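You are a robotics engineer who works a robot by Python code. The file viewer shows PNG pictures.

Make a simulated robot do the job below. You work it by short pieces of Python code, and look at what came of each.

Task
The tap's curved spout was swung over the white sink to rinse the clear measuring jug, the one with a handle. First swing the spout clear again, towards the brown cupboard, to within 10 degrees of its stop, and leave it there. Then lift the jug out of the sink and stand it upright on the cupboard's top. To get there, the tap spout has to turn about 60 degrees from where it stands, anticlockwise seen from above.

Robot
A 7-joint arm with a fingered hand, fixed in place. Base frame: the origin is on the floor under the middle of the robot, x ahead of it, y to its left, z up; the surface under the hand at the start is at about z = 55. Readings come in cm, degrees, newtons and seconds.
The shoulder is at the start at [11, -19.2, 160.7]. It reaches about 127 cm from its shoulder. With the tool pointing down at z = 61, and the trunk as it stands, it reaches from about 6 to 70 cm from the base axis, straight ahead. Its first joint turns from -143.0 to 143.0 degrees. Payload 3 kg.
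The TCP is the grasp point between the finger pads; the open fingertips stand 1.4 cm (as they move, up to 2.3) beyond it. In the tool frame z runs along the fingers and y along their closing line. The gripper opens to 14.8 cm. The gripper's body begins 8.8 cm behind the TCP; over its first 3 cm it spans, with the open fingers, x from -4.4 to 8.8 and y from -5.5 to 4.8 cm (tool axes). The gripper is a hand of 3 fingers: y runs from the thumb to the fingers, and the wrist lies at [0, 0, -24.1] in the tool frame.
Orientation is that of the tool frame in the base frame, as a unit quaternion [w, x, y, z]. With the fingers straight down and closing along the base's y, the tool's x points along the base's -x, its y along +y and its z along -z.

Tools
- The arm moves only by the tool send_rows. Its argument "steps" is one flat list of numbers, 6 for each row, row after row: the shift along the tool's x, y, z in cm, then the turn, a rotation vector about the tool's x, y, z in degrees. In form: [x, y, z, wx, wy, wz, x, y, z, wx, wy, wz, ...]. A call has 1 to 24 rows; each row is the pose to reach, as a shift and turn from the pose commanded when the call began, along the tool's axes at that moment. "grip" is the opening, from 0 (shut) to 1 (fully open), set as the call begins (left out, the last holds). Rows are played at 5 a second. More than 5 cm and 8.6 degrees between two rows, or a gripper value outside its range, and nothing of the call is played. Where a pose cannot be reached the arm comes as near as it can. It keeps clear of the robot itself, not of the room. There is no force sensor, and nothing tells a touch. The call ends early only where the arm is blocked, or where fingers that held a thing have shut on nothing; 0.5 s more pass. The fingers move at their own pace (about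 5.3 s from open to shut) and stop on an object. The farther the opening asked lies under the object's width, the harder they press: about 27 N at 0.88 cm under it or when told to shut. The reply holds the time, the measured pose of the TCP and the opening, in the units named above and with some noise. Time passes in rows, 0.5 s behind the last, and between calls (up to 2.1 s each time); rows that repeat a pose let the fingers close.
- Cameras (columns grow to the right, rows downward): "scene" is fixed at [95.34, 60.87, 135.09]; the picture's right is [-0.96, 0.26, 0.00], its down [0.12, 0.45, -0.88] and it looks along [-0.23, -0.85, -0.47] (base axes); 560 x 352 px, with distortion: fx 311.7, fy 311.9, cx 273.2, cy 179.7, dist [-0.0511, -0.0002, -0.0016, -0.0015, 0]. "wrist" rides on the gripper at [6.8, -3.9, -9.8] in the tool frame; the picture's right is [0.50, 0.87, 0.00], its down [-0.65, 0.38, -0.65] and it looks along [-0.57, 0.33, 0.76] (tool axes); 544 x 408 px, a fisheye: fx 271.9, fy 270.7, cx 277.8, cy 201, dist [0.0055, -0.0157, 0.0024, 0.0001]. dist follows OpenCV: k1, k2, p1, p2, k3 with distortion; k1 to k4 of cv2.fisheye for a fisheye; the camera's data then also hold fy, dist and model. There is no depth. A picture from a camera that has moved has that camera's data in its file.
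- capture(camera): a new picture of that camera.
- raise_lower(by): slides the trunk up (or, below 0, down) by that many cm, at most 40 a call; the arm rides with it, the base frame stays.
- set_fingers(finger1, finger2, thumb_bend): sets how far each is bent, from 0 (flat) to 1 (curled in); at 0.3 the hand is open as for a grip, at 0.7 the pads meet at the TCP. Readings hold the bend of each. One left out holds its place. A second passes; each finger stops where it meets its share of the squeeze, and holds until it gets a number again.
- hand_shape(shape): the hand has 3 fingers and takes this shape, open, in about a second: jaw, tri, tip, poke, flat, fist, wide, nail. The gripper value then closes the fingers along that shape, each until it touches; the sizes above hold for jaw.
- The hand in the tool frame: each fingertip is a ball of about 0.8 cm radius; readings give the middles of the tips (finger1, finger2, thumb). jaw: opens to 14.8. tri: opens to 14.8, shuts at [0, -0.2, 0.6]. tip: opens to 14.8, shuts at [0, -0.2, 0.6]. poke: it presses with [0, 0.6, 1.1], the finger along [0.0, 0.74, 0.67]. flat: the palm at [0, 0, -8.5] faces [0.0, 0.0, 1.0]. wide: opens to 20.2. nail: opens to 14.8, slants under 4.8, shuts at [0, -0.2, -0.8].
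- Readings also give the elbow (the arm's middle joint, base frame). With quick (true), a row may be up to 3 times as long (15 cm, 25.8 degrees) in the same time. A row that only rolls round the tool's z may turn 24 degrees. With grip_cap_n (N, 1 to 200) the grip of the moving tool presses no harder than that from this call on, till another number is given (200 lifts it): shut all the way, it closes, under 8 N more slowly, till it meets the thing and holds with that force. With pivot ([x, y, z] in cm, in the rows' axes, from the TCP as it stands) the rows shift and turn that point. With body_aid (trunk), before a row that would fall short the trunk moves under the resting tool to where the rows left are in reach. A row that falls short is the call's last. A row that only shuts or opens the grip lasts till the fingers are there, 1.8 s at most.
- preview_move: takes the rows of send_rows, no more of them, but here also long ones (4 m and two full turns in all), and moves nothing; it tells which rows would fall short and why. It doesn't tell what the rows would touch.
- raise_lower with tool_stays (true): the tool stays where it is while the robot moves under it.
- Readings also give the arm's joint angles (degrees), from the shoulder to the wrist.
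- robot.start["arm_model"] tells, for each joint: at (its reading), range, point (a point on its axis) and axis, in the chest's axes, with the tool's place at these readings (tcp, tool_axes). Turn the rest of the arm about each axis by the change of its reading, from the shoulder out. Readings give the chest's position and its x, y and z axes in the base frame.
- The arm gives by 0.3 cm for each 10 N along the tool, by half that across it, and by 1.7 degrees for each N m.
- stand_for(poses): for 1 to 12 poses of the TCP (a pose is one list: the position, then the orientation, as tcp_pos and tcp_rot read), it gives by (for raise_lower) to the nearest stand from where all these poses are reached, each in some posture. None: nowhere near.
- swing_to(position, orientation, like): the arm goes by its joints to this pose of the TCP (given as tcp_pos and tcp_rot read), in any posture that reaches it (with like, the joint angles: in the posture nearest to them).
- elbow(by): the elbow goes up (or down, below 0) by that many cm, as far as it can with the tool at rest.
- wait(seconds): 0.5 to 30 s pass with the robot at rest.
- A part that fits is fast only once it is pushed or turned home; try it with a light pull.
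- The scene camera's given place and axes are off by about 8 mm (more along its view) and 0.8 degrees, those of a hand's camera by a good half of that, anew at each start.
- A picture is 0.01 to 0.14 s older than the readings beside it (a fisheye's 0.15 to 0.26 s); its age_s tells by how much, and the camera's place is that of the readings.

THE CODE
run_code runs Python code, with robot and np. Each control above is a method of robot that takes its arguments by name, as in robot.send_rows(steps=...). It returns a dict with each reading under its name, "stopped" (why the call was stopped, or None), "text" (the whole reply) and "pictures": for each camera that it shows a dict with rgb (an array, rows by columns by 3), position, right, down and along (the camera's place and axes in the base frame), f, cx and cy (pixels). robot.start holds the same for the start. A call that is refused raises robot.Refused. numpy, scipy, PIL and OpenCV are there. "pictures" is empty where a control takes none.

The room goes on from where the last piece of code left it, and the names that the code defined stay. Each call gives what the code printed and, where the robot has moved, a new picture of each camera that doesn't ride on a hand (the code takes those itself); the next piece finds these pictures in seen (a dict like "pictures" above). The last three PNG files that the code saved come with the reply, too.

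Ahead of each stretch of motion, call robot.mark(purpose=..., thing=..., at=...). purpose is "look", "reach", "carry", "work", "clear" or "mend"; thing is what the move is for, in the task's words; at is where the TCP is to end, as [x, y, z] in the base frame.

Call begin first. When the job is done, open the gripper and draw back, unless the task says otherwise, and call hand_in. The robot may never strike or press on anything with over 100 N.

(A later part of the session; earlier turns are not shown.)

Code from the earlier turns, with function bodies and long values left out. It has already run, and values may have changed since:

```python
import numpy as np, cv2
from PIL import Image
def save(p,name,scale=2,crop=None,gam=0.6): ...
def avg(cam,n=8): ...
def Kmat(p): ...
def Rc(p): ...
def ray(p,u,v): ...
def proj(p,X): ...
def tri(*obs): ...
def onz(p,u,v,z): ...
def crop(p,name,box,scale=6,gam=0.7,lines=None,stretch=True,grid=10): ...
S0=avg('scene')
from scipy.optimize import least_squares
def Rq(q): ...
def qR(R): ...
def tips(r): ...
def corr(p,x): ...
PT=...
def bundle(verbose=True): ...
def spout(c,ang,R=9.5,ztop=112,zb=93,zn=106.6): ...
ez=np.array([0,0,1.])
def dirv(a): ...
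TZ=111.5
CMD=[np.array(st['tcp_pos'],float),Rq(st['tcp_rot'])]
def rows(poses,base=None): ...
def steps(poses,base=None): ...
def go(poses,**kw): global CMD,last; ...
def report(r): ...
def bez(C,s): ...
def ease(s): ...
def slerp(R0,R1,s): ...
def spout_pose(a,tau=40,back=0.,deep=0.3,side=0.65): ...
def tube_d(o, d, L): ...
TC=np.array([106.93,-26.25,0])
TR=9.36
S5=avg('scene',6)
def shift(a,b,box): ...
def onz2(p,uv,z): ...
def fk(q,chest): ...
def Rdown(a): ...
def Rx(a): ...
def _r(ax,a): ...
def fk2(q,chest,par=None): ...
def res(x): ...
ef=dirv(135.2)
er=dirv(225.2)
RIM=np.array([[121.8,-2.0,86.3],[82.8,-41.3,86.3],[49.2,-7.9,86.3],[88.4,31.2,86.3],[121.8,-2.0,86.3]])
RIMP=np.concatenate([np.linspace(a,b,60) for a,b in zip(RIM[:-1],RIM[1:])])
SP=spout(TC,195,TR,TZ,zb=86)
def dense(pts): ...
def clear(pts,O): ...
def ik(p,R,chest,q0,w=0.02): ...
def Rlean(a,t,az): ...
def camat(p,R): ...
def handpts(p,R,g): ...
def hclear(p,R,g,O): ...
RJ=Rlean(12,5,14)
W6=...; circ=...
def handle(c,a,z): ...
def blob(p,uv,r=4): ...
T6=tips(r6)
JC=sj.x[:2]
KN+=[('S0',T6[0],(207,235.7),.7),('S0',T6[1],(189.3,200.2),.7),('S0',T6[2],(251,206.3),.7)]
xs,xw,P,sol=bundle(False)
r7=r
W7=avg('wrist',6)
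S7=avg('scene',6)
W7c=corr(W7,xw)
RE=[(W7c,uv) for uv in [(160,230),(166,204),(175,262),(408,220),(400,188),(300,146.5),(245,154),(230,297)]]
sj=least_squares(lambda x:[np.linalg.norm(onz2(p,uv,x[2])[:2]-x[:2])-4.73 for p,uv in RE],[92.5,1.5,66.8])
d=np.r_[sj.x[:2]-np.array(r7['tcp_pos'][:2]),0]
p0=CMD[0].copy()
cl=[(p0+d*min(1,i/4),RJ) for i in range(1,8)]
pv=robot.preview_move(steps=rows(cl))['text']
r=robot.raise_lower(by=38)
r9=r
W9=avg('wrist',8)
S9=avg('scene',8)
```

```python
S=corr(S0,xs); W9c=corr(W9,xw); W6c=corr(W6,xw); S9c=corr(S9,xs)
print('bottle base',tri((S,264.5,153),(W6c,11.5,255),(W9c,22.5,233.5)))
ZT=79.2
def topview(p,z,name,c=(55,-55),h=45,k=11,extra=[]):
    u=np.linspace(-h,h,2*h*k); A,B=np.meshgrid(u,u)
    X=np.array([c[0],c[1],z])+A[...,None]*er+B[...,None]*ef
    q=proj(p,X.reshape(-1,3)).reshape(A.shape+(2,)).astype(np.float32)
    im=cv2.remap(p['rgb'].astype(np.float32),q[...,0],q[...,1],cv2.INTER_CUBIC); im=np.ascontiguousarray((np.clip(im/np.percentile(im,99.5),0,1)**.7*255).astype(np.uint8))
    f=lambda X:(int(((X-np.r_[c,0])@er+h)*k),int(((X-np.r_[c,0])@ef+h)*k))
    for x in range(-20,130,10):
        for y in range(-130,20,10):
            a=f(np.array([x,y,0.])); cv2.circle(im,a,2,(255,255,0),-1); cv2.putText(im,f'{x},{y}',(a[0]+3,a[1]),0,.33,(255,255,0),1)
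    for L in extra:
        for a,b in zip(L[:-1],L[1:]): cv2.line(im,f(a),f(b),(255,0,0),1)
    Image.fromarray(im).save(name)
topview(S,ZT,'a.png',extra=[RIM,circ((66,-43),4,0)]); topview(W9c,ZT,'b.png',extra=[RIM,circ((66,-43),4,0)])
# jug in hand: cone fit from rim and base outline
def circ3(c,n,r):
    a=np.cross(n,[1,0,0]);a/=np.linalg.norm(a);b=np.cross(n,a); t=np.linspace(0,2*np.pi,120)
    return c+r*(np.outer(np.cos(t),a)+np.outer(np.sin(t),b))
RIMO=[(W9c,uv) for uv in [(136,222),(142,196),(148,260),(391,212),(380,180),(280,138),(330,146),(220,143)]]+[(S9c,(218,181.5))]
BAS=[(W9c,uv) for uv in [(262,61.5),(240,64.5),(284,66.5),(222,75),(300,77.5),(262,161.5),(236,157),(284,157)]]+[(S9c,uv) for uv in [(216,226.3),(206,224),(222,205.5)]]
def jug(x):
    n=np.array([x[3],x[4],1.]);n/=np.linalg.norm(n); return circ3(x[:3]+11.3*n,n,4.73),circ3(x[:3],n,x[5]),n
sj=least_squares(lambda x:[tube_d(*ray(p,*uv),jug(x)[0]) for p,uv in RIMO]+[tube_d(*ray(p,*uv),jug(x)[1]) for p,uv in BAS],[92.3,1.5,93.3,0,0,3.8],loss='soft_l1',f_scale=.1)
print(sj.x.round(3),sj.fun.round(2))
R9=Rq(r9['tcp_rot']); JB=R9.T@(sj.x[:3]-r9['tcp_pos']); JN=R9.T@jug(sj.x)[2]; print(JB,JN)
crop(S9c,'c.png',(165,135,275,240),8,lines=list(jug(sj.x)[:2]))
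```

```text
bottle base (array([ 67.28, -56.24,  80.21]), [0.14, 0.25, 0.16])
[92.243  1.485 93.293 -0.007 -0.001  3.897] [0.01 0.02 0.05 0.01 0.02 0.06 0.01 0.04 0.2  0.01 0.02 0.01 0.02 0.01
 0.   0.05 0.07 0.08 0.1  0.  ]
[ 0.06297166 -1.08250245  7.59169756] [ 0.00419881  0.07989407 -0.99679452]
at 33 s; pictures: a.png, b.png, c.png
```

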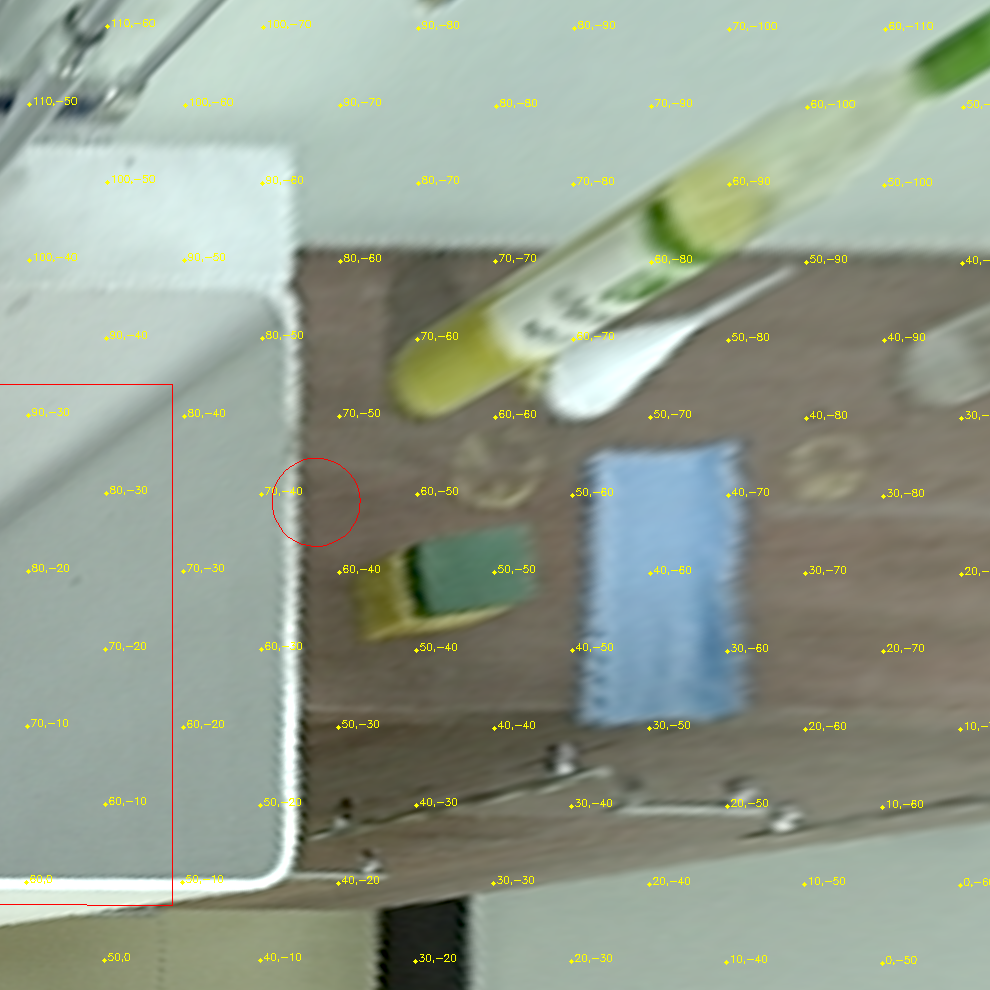

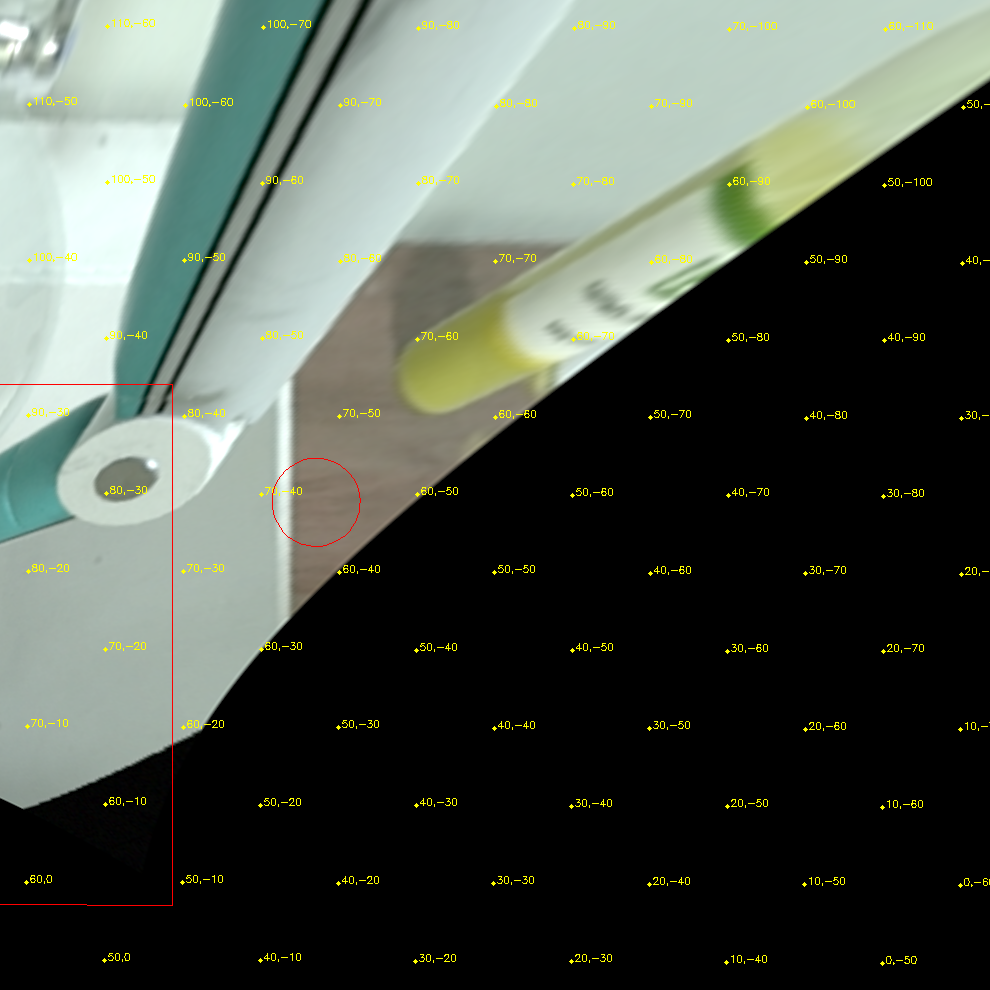

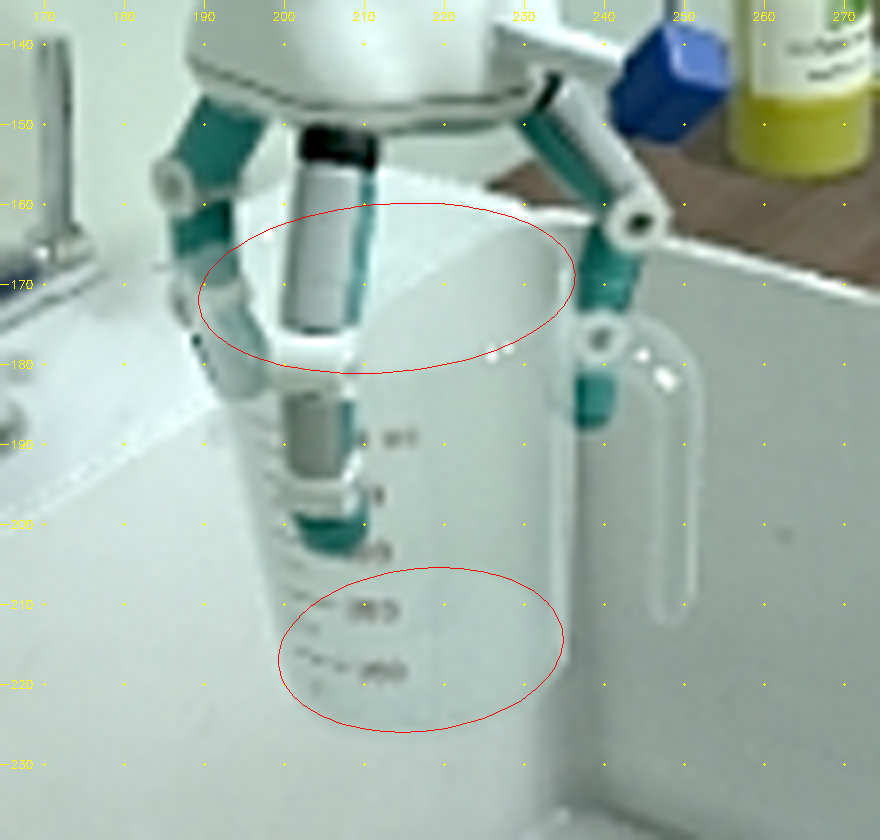

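```python
p0=CMD[0].copy(); PH=np.array([66.8,-41.3,97.5]); N=18
RP=Rlean(12,4.6,14)
cv_=[(bez([p0,p0+[-13,-9,1],PH+[1,14,5],PH],ease(i/N)),slerp(RJ,RP,i/N)) for i in range(1,N+1)]
print(steps(cv_))
q=np.array(r9['joint angles']); ch=np.array(r9['chest position']); BOT=np.array([[66.8,-57.5,z] for z in range(80,101)])
m=[]
for p,R in cv_:
    q,e=ik(p,R,ch,q); m.append([hclear(p,R,9,SP)-2.3,hclear(p,R,9,BOT)-4.8,clear(fk2(q,ch)[2],SP),clear(fk2(q,ch)[2],RIMP),-e])
print(np.min(m,0),q.round(0))
pv=robot.preview_move(steps=rows(cv_+[(PH-ez*k,RP) for k in (4,8,12)]))['text']; print(pv)
if pv.startswith('every') and np.min(m,0)[:4].min()>3:
    robot.mark(purpose='carry',thing='clear measuring jug',at=[66.8,-41.8,87.3])
    r=go(cv_); r10=r
    W10=avg('wrist',8); S10=avg('scene',8)
    crop(corr(W10,xw),'a.png',(0,0,544,408),2.5,grid=40,gam=.8)
    crop(corr(S10,xs),'b.png',(215,70,365,200),7)
    topview(corr(W10,xw),79.7,'c.png',c=(66,-45),h=28,k=16,extra=[RIM,circ(np.array(r['tcp_pos'])+Rq(r['tcp_rot'])@JB,3.9,0)])
```

```text
[(1.2, 0.0), (1.8, 0.0), (2.3, 0.0), (2.7, 0.0), (3.2, 0.0), (3.5, 0.0), (3.8, 0.0), (4.0, 0.0), (4.0, 0.0), (4.0, 0.0), (3.9, 0.0), (3.7, 0.0), (3.4, 0.0), (3.0, 0.0), (2.6, 0.0), (2.1, 0.0), (1.6, 0.0), (1.1, 0.0)]
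[ 9.2         6.9         9.04901335 23.01449731 -6.05720915] [ 62.  37. -36. -17.  40. -12. -38.]
every row is in reach
fingertips at the last pose, as now bent (base frame): [[68.2, -36.7, 85.3], [69.9, -44.9, 85.2], [61.2, -42.4, 84.6]]
clock: 38.3
tcp_pos: [66.6, -41.26, 97.6]
tcp_rot: [0.025, 0.628, 0.777, 0.032]
finger_gap: 8.68
shape: jaw
bend: [0.49, 0.48, 0.45]
fingertips: [[4.14, 2.34, 0.64], [-4.25, 2.51, 0.59], [0.02, -5.61, 0.52]]
joint angles: [45.8, 6.5, -30.8, 23.9, -59.0, -36.7, -61.7]
elbow: [47.6, -21.75, 124.51]
joints allow a turn about the tool's z of: [230.0, -110.0]
trunk travel left (down, up): [-79.0, 10.0]
chest position: [0.18, -0.21, 158.74]
chest axes: [[1.0, -0.0001, -0.0015], [0.0001, 1.0, 0.0017], [0.0015, -0.0017, 1.0]]
stopped None | err tool [ 0.08 -0.18 -0.11] [-0.06 -0.07 -0.11]
at 38 s; pictures: scene, a.png, b.png, c.png
```

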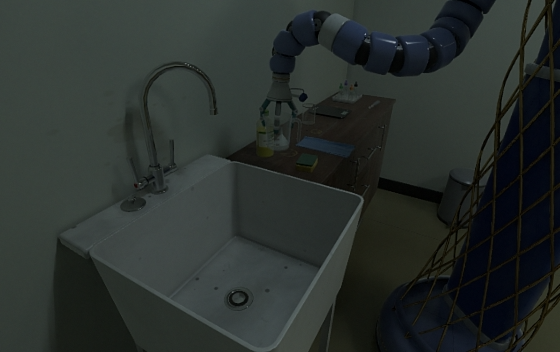

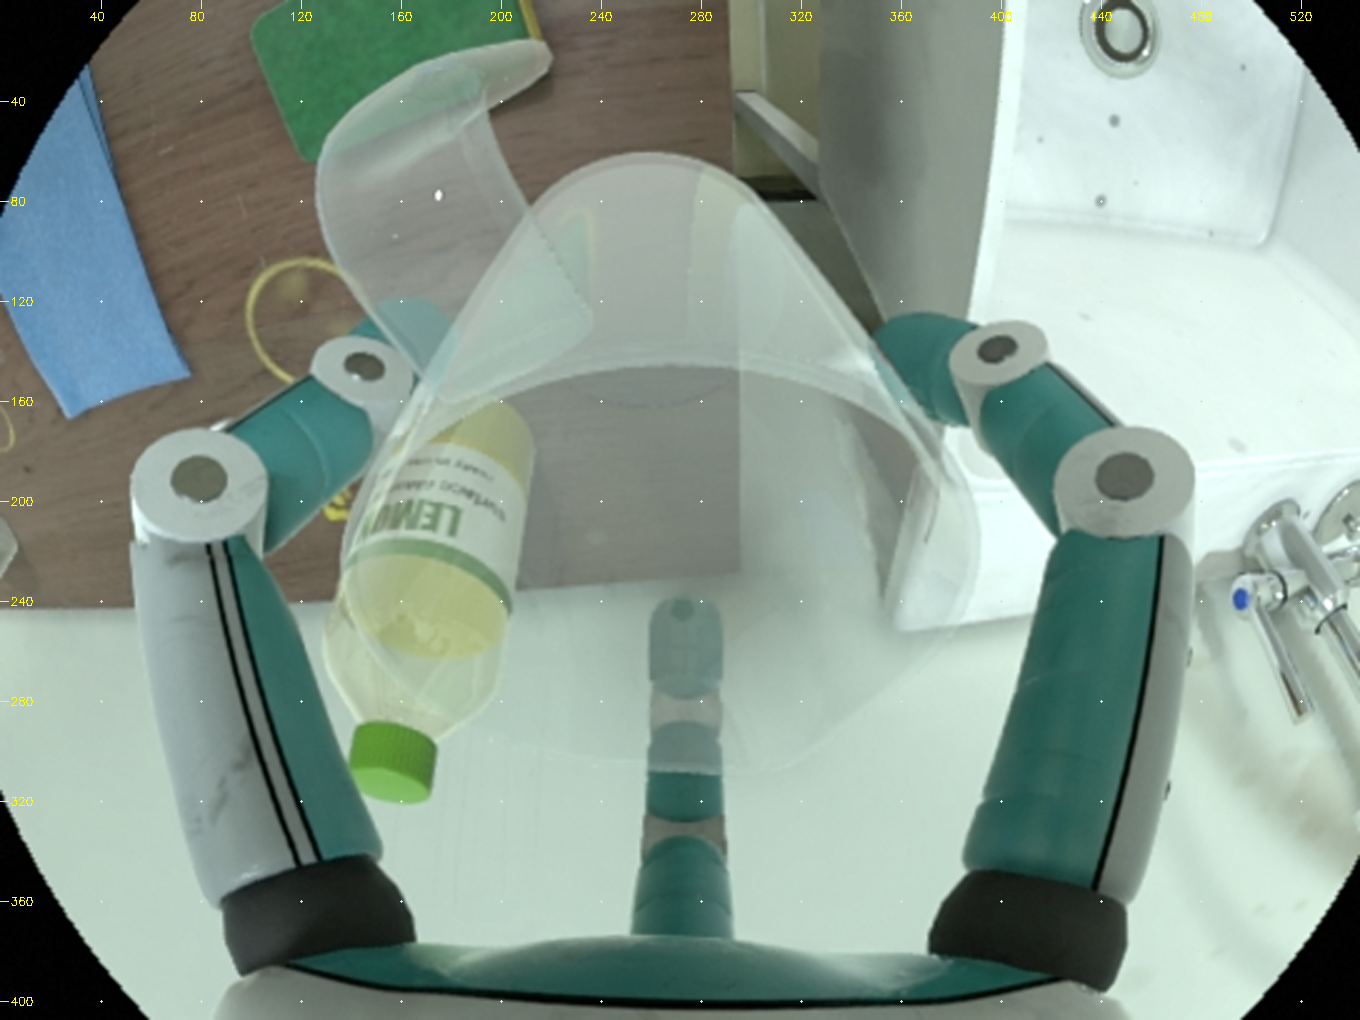

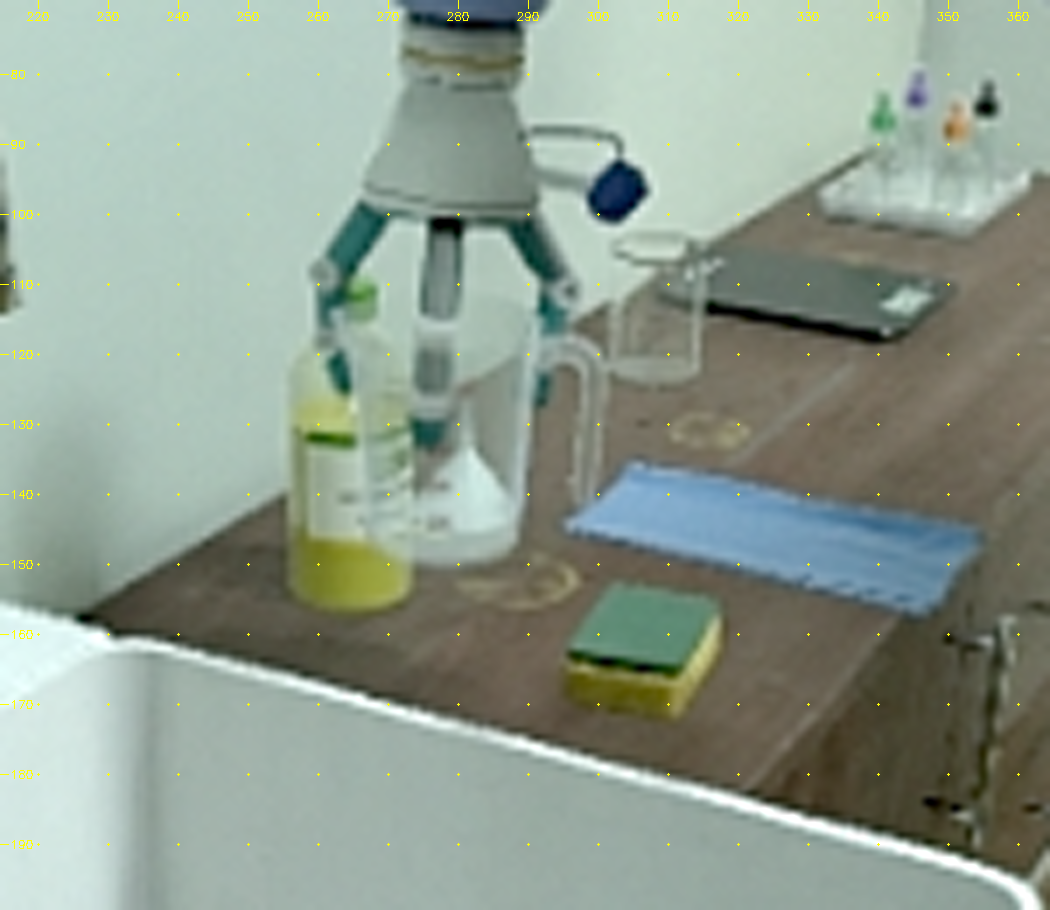

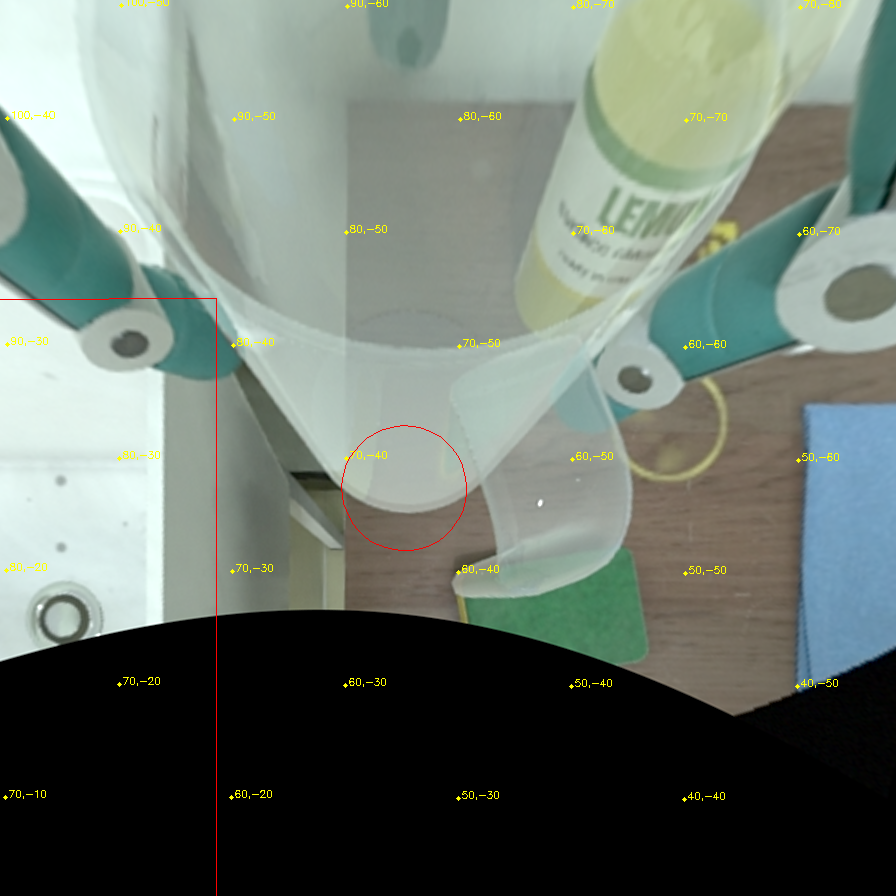

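```python
crop(W10,'a.png',(0,90,150,230),7,gam=.8)
crop(W10,'b.png',(90,0,310,110),6,gam=.8)
crop(S0,'c.png',(250,100,335,180),13,gam=.8)
W10c=corr(W10,xw)
for n,a,b in [('cloth1',(295.3,144.3),(75.5,149.5)),('cloth2',(304.8,135.3),(27.5,167)),('spot',(306.3,130),(11,187)),('cap',(264.5,110.3),(156,311))]: print(n,tri((S,*a),(W10c,*b)))
print(proj(W10c,[P['drain'],P['fA'],P['fB'],P['fD'],P['fG']]).round(1),[blob(W10,uv) for uv in [(440,80),(445,48),(415,55.5),(496.5,26.5)]])
print(proj(corr(S10,xs),tips(r10)))
```

```text
cloth1 (array([ 52.1 , -62.02,  80.36]), [0.2, 0.2])
cloth2 (array([ 44.54, -70.39,  80.71]), [0.19, 0.19])
spot (array([ 40.15, -79.74,  79.62]), [0.13, 0.13])
cap (array([ 67.19, -56.43,  98.41]), [0.01, 0.01])
[[447.9  10.2]
 [439.5  78.8]
 [444.9  46.5]
 [415.5  53.8]
 [496.7  25.6]] [(439.8, 80.0), (445.3, 47.8), (415.8, 55.1), (496.7, 26.7)]
[[275.96668369 130.69600522]
 [264.62296846 123.26096157]
 [290.19518049 125.08011677]]
at 38 s; pictures: a.png, b.png, c.png
```

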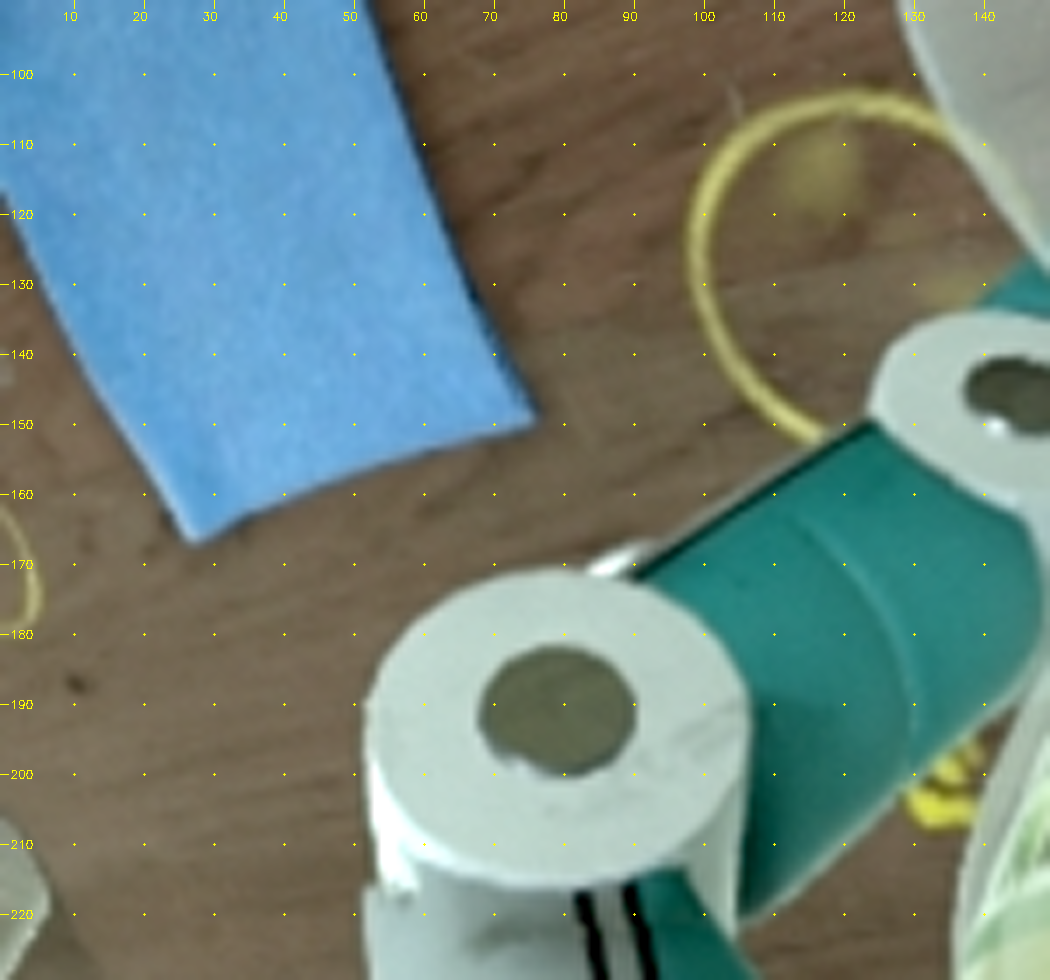

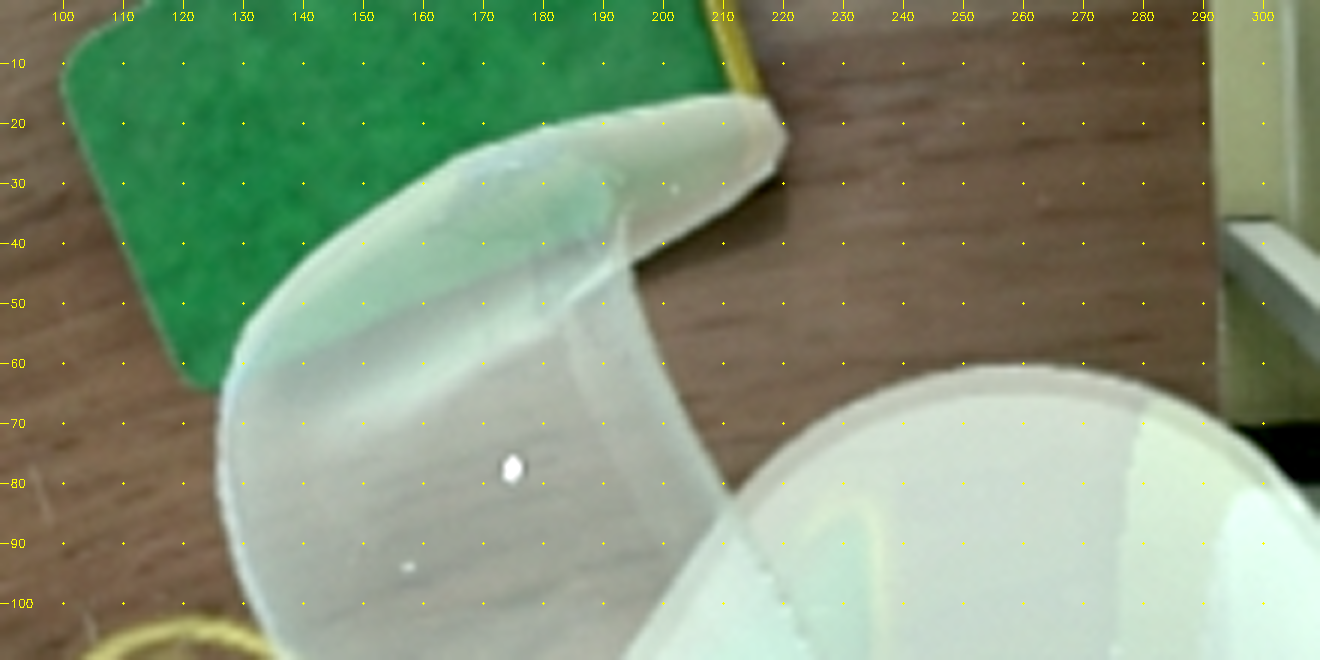

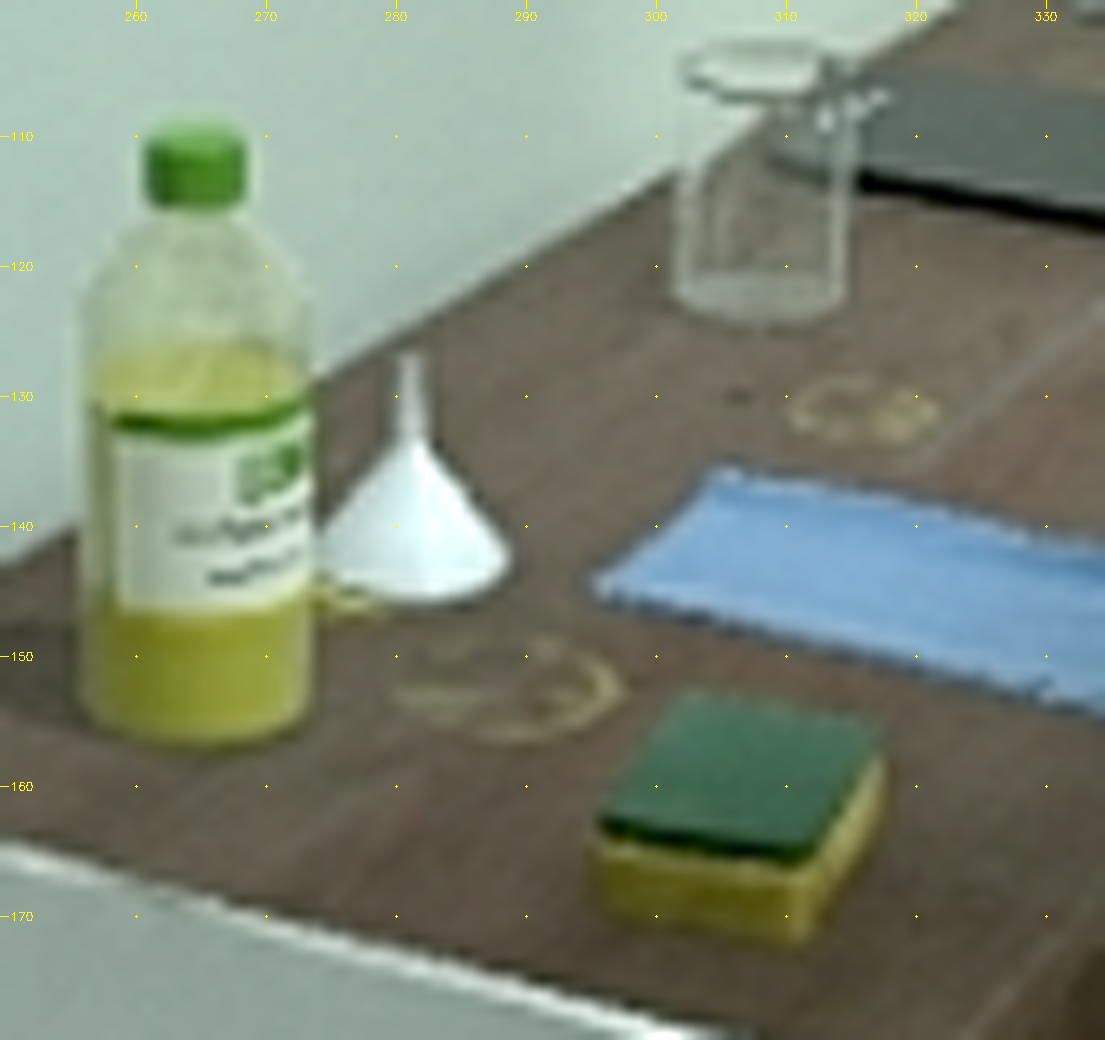

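```python
RG=[(W10c,uv) for uv in [(134,107.5),(121,103.8),(108,107.5),(100.5,116),(99.2,128),(103,140),(114,151)]]+[(S,uv) for uv in [(296.8,152.3),(294,155),(289,156.1),(283,155),(280.3,152.7),(291,148.8),(295,150.3)]]
sr=least_squares(lambda x:[(np.linalg.norm(onz2(p,uv,x[2])[:2]-x[:2])-x[3])*(3 if p is W10c else 1) for p,uv in RG],[57,-56,80,3.5]); print('ring',sr.x.round(2))
print('sponge corners',tri((S,302,152.7),(W10c,121,65.5)),tri((S,317.5,155.3),(W10c,98.5,10)))
ZT=79.9
SPG=np.array([onz(S,*uv,82.8) for uv in [(302,152.5),(317.8,155.2),(311.7,165.3),(295,162.3)]]); print(SPG, onz(S,295,169.2,ZT),onz(S,311.5,172.3,ZT),onz(W10c,200,34,82.8),onz(W10c,121,65.5,82.8))
edge=[onz(W10c,*uv,ZT) for uv in [(291,0),(292.7,60),(295.5,228)]]; print(edge,[e@er for e in edge])
E0=np.mean([e@er for e in edge]); BC=np.array([67.2,-56.5,0])
SPP=np.concatenate([np.linspace(a,b,25) for a,b in zip(SPG,np.roll(SPG,-1,0))])[:,:2]
R10=Rq(r10['tcp_rot']); jb=np.array(r10['tcp_pos'])+R10@JB
ht=tri((corr(S10,xs),298.3,143),(W10c,217,21)); print('handle tip',ht,ht[0]-jb); HA=np.degrees(np.arctan2(*(ht[0]-jb)[[1,0]]))
BOT=np.array([[67.2,-56.5,z] for z in range(80,99)])
def Rz(a): return _r(2,a)
def score(c,dy):
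    R=Rz(dy)@RP; p=np.r_[c,ZT]-R@JB
    h=c+dirv(HA+dy)[:2]*7
    return np.array([np.r_[c,0]@er-E0-3.9,np.linalg.norm(c-BC[:2])-3.4-4.8,np.linalg.norm(SPP-c,axis=1).min()-4.1,np.linalg.norm(SPP-h,axis=1).min()-1.1,np.linalg.norm(h-BC[:2])-3.4-1.2,hclear(p,R,13,BOT)-3.4-1.3])
for dy in [-60,-45,-30,-15,0,15,30,45,60]:
    best=max(((score(np.array([x,y]),dy).min(),x,y) for x in np.arange(60,72,.5) for y in np.arange(-50,-40,.5)))
    print(dy,np.round(best,1),score(np.array(best[1:]),dy).round(1))
```

```text
ring [ 57.4  -55.82  79.81   3.54]
sponge corners (array([ 54.32, -47.1 ,  83.01]), [0.05, 0.05]) (array([ 49.18, -43.56,  82.84]), [0.1, 0.1])
[[ 54.03 -47.72  82.8 ]
 [ 48.87 -43.75  82.8 ]
 [ 54.45 -36.03  82.8 ]
 [ 59.61 -39.95  82.8 ]] [ 59.49 -39.92  79.9 ] [ 54.34 -35.99  79.9 ] [ 59.15 -40.65  82.8 ] [ 54.31 -47.22  82.8 ]
[array([ 63.39, -33.3 ,  79.9 ]), array([ 67.76, -37.76,  79.9 ]), array([ 85.56, -55.62,  79.9 ])] [np.float64(-21.038057042926148), np.float64(-20.952623055514177), np.float64(-20.822178638323905)]
handle tip (array([ 59.82, -37.46,  91.58]), [0.22, 0.22]) [-6.31204853  3.82549444  1.63441181]
-60 [  2.2  63.  -46. ] [ 5.3  3.1  2.2  2.6 13.4  2.2]
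-45 [  1.4  64.5 -42.5] [ 1.7  6.1  1.4  4.2 16.7  1.7]
-30 [  1.2  64.5 -42. ] [ 1.4  6.5  1.2  3.1 16.9  1.7]
-15 [  1.4  69.5 -47. ] [ 1.4  1.6  8.   4.3 10.2  1.6]
0 [  1.9  67.5 -46. ] [ 2.1  2.3  5.8  1.9 10.6  2.5]
15 [  2.1  67.5 -46. ] [2.1 2.3 5.8 2.2 9.4 4.1]
30 [  2.3  67.  -46. ] [2.5 2.3 5.4 2.7 8.3 3.1]
45 [  2.5  66.  -45. ] [2.5 3.4 4.  2.5 8.1 2.6]
60 [  2.4  62.5 -47. ] [6.3 2.4 2.4 2.4 7.8 2.6]
at 38 s; pictures: none, as the robot has not moved
```

```python
c=np.array([63.4,-45.9]); DY=-68
print(score(c,DY).round(1))
off=np.array(r10['tcp_pos'])-CMD[0]; b0=CMD[0]+RP@JB; b1=np.r_[c,79.75]-off
N=17; pl=[]
for i in range(1,N+1):
    s=i/N; R=Rz(DY*ease(i/12))@RP
    b=b0+(b1-b0)*[ease((i-1)/12),ease((i-1)/12),0]; u=s**1.25; b[2]=b0[2]+(b1[2]-b0[2])*(0.1*u+0.9*(3*u*u-2*u**3))
    pl.append((b-R@JB,R))
print(steps(pl))
BR=np.interp(BOT[:,2],[80,92.5,95.8,98.4],[3.4,3.4,1.5,1.5]); ok=True
for i,(p,R) in enumerate(pl):
    hp=handpts(p+off,R,9); cb=(np.linalg.norm(hp[:,None]-BOT[None],axis=2)-BR).min()-1.3
    print(i,(p+off+R@JB).round(1),round(cb,1)); ok&=cb>2
pv=robot.preview_move(steps=rows(pl))['text']; print(pv)
if ok and pv.startswith('every'):
    robot.mark(purpose='carry',thing='clear measuring jug',at=pl[-1][0].round(1).tolist())
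    r=go(pl); r11=r
    W11=avg('wrist',8); S11=avg('scene',8)
    crop(corr(W11,xw),'a.png',(0,0,544,408),2.5,grid=40,gam=.8,lines=[circ(sr.x,sr.x[3],sr.x[2])])
    crop(corr(S11,xs),'b.png',(235,90,345,200),9)
```

```text
[ 4.9  3.1  2.5  3.9 13.1  3. ]
[(0.1, 2.9), (0.3, 4.4), (0.5, 5.6), (0.6, 6.5), (0.8, 7.2), (0.9, 7.5), (1.0, 7.5), (1.0, 7.2), (1.1, 6.5), (1.1, 5.6), (1.1, 4.4), (1.0, 2.9), (0.9, 0.0), (0.8, 0.0), (0.6, 0.0), (0.5, 0.0), (0.2, 0.0)]
0 [ 66.1 -41.3  89.9] 7.8
1 [ 66.  -41.5  89.8] 7.2
2 [ 65.8 -41.8  89.5] 6.4
3 [ 65.6 -42.1  89.1] 5.4
4 [ 65.3 -42.6  88.6] 4.4
5 [ 65.1 -43.1  88. ] 3.6
6 [ 64.8 -43.6  87.3] 3.2
7 [ 64.5 -44.1  86.5] 2.9
8 [ 64.2 -44.6  85.6] 2.8
9 [ 63.9 -45.   84.6] 2.9
10 [ 63.7 -45.4  83.7] 3.1
11 [ 63.5 -45.7  82.7] 3.3
12 [ 63.4 -45.9  81.9] 3.3
13 [ 63.4 -45.9  81.1] 3.3
14 [ 63.4 -45.9  80.4] 3.3
15 [ 63.4 -45.9  80. ] 3.3
16 [ 63.4 -45.9  79.8] 3.3
every row is in reach
fingertips at the last pose, as now bent (base frame): [[68.4, -46.1, 87.1], [61.5, -50.8, 87.1], [60.5, -41.7, 86.4]]
clock: 42.0
tcp_pos: [63.63, -46.29, 87.85]
tcp_rot: [0.037, 0.956, 0.292, 0.015]
finger_gap: 8.62
shape: jaw
bend: [0.49, 0.48, 0.45]
fingertips: [[4.12, 2.35, 0.46], [-4.26, 2.51, 0.49], [0.02, -5.41, 0.6]]
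joint angles: [56.0, 4.7, -28.8, 20.4, -56.3, -31.6, 7.0]
elbow: [44.92, -24.71, 118.97]
joints allow a turn about the tool's z of: [160.0, -220.0]
trunk travel left (down, up): [-79.0, 10.0]
chest position: [0.11, -0.09, 158.91]
chest axes: [[1.0, 0.0001, -0.0006], [-0.0001, 1.0, 0.0011], [0.0006, -0.0011, 1.0]]
stopped None | err tool [-0.08 -0.12 -0.56] [0.04 0.24 0.04]
at 42 s; pictures: scene, a.png, b.png
```

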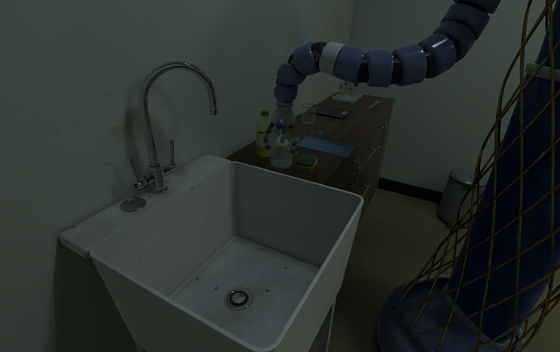

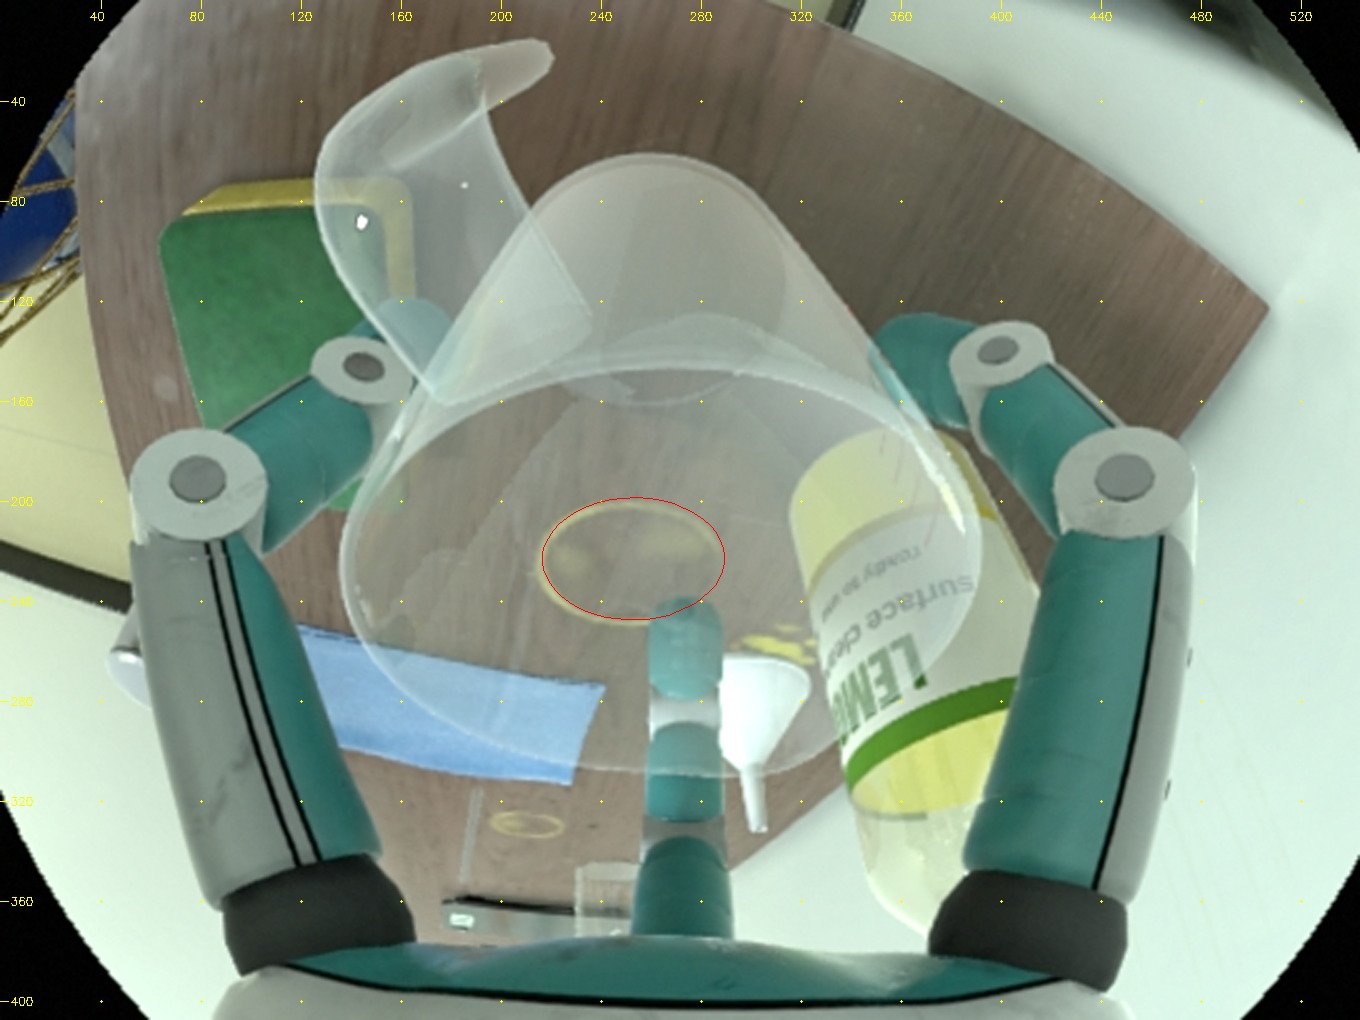

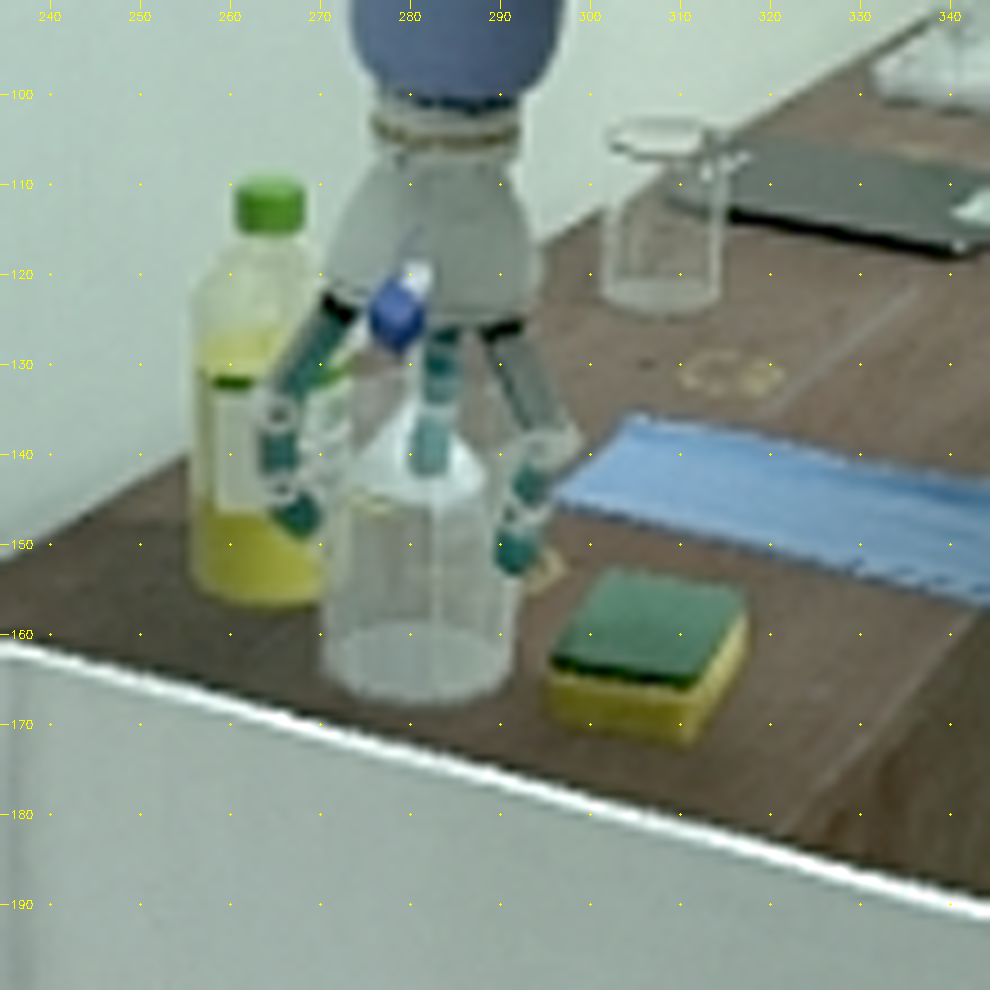

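```python
W11c=corr(W11,xw)
print('cloth1',tri((W10c,76.3,150),(W11c,241.5,274)),'cloth2',tri((W10c,26.8,167.5),(W11c,228,313.5)))
print('corner',tri((W10c,295.5,228),(W11c,507,123)))
RG2=RG[:7]+[(W11c,uv) for uv in [(215.5,223),(252,200.3),(288,223),(250,248.3)]]
print(least_squares(lambda x:[(np.linalg.norm(onz2(p,uv,x[2])[:2]-x[:2])-x[3]) for p,uv in RG2],[57,-56,80,3.5]).x.round(2))
print('base',np.array(r11['tcp_pos'])+Rq(r11['tcp_rot'])@JB)
for n,b in [('thumb',(135,137,155,157)),('f1',(388,130,408,150)),('f2',(262,270,286,294))]: print(n,shift(W10,W11,b))
crop(W10,'a.png',(110,0,410,180),4.5,grid=20); crop(W11,'b.png',(110,0,410,180),4.5,grid=20)
```

```text
cloth1 (array([ 52.55, -61.63,  80.79]), [0.03, 0.03]) cloth2 (array([ 44.74, -70.21,  80.96]), [0.04, 0.04])
corner (array([ 84.48, -54.91,  80.89]), [0.16, 0.16])
[ 57.47 -55.49  80.28   3.46]
base [ 63.46099649 -45.82990079  80.19693556]
thumb [-0.67  0.4 ]
f1 [ 99.5  -13.98]
f2 [ 2.71 20.94]
at 42 s; pictures: a.png, b.png
```

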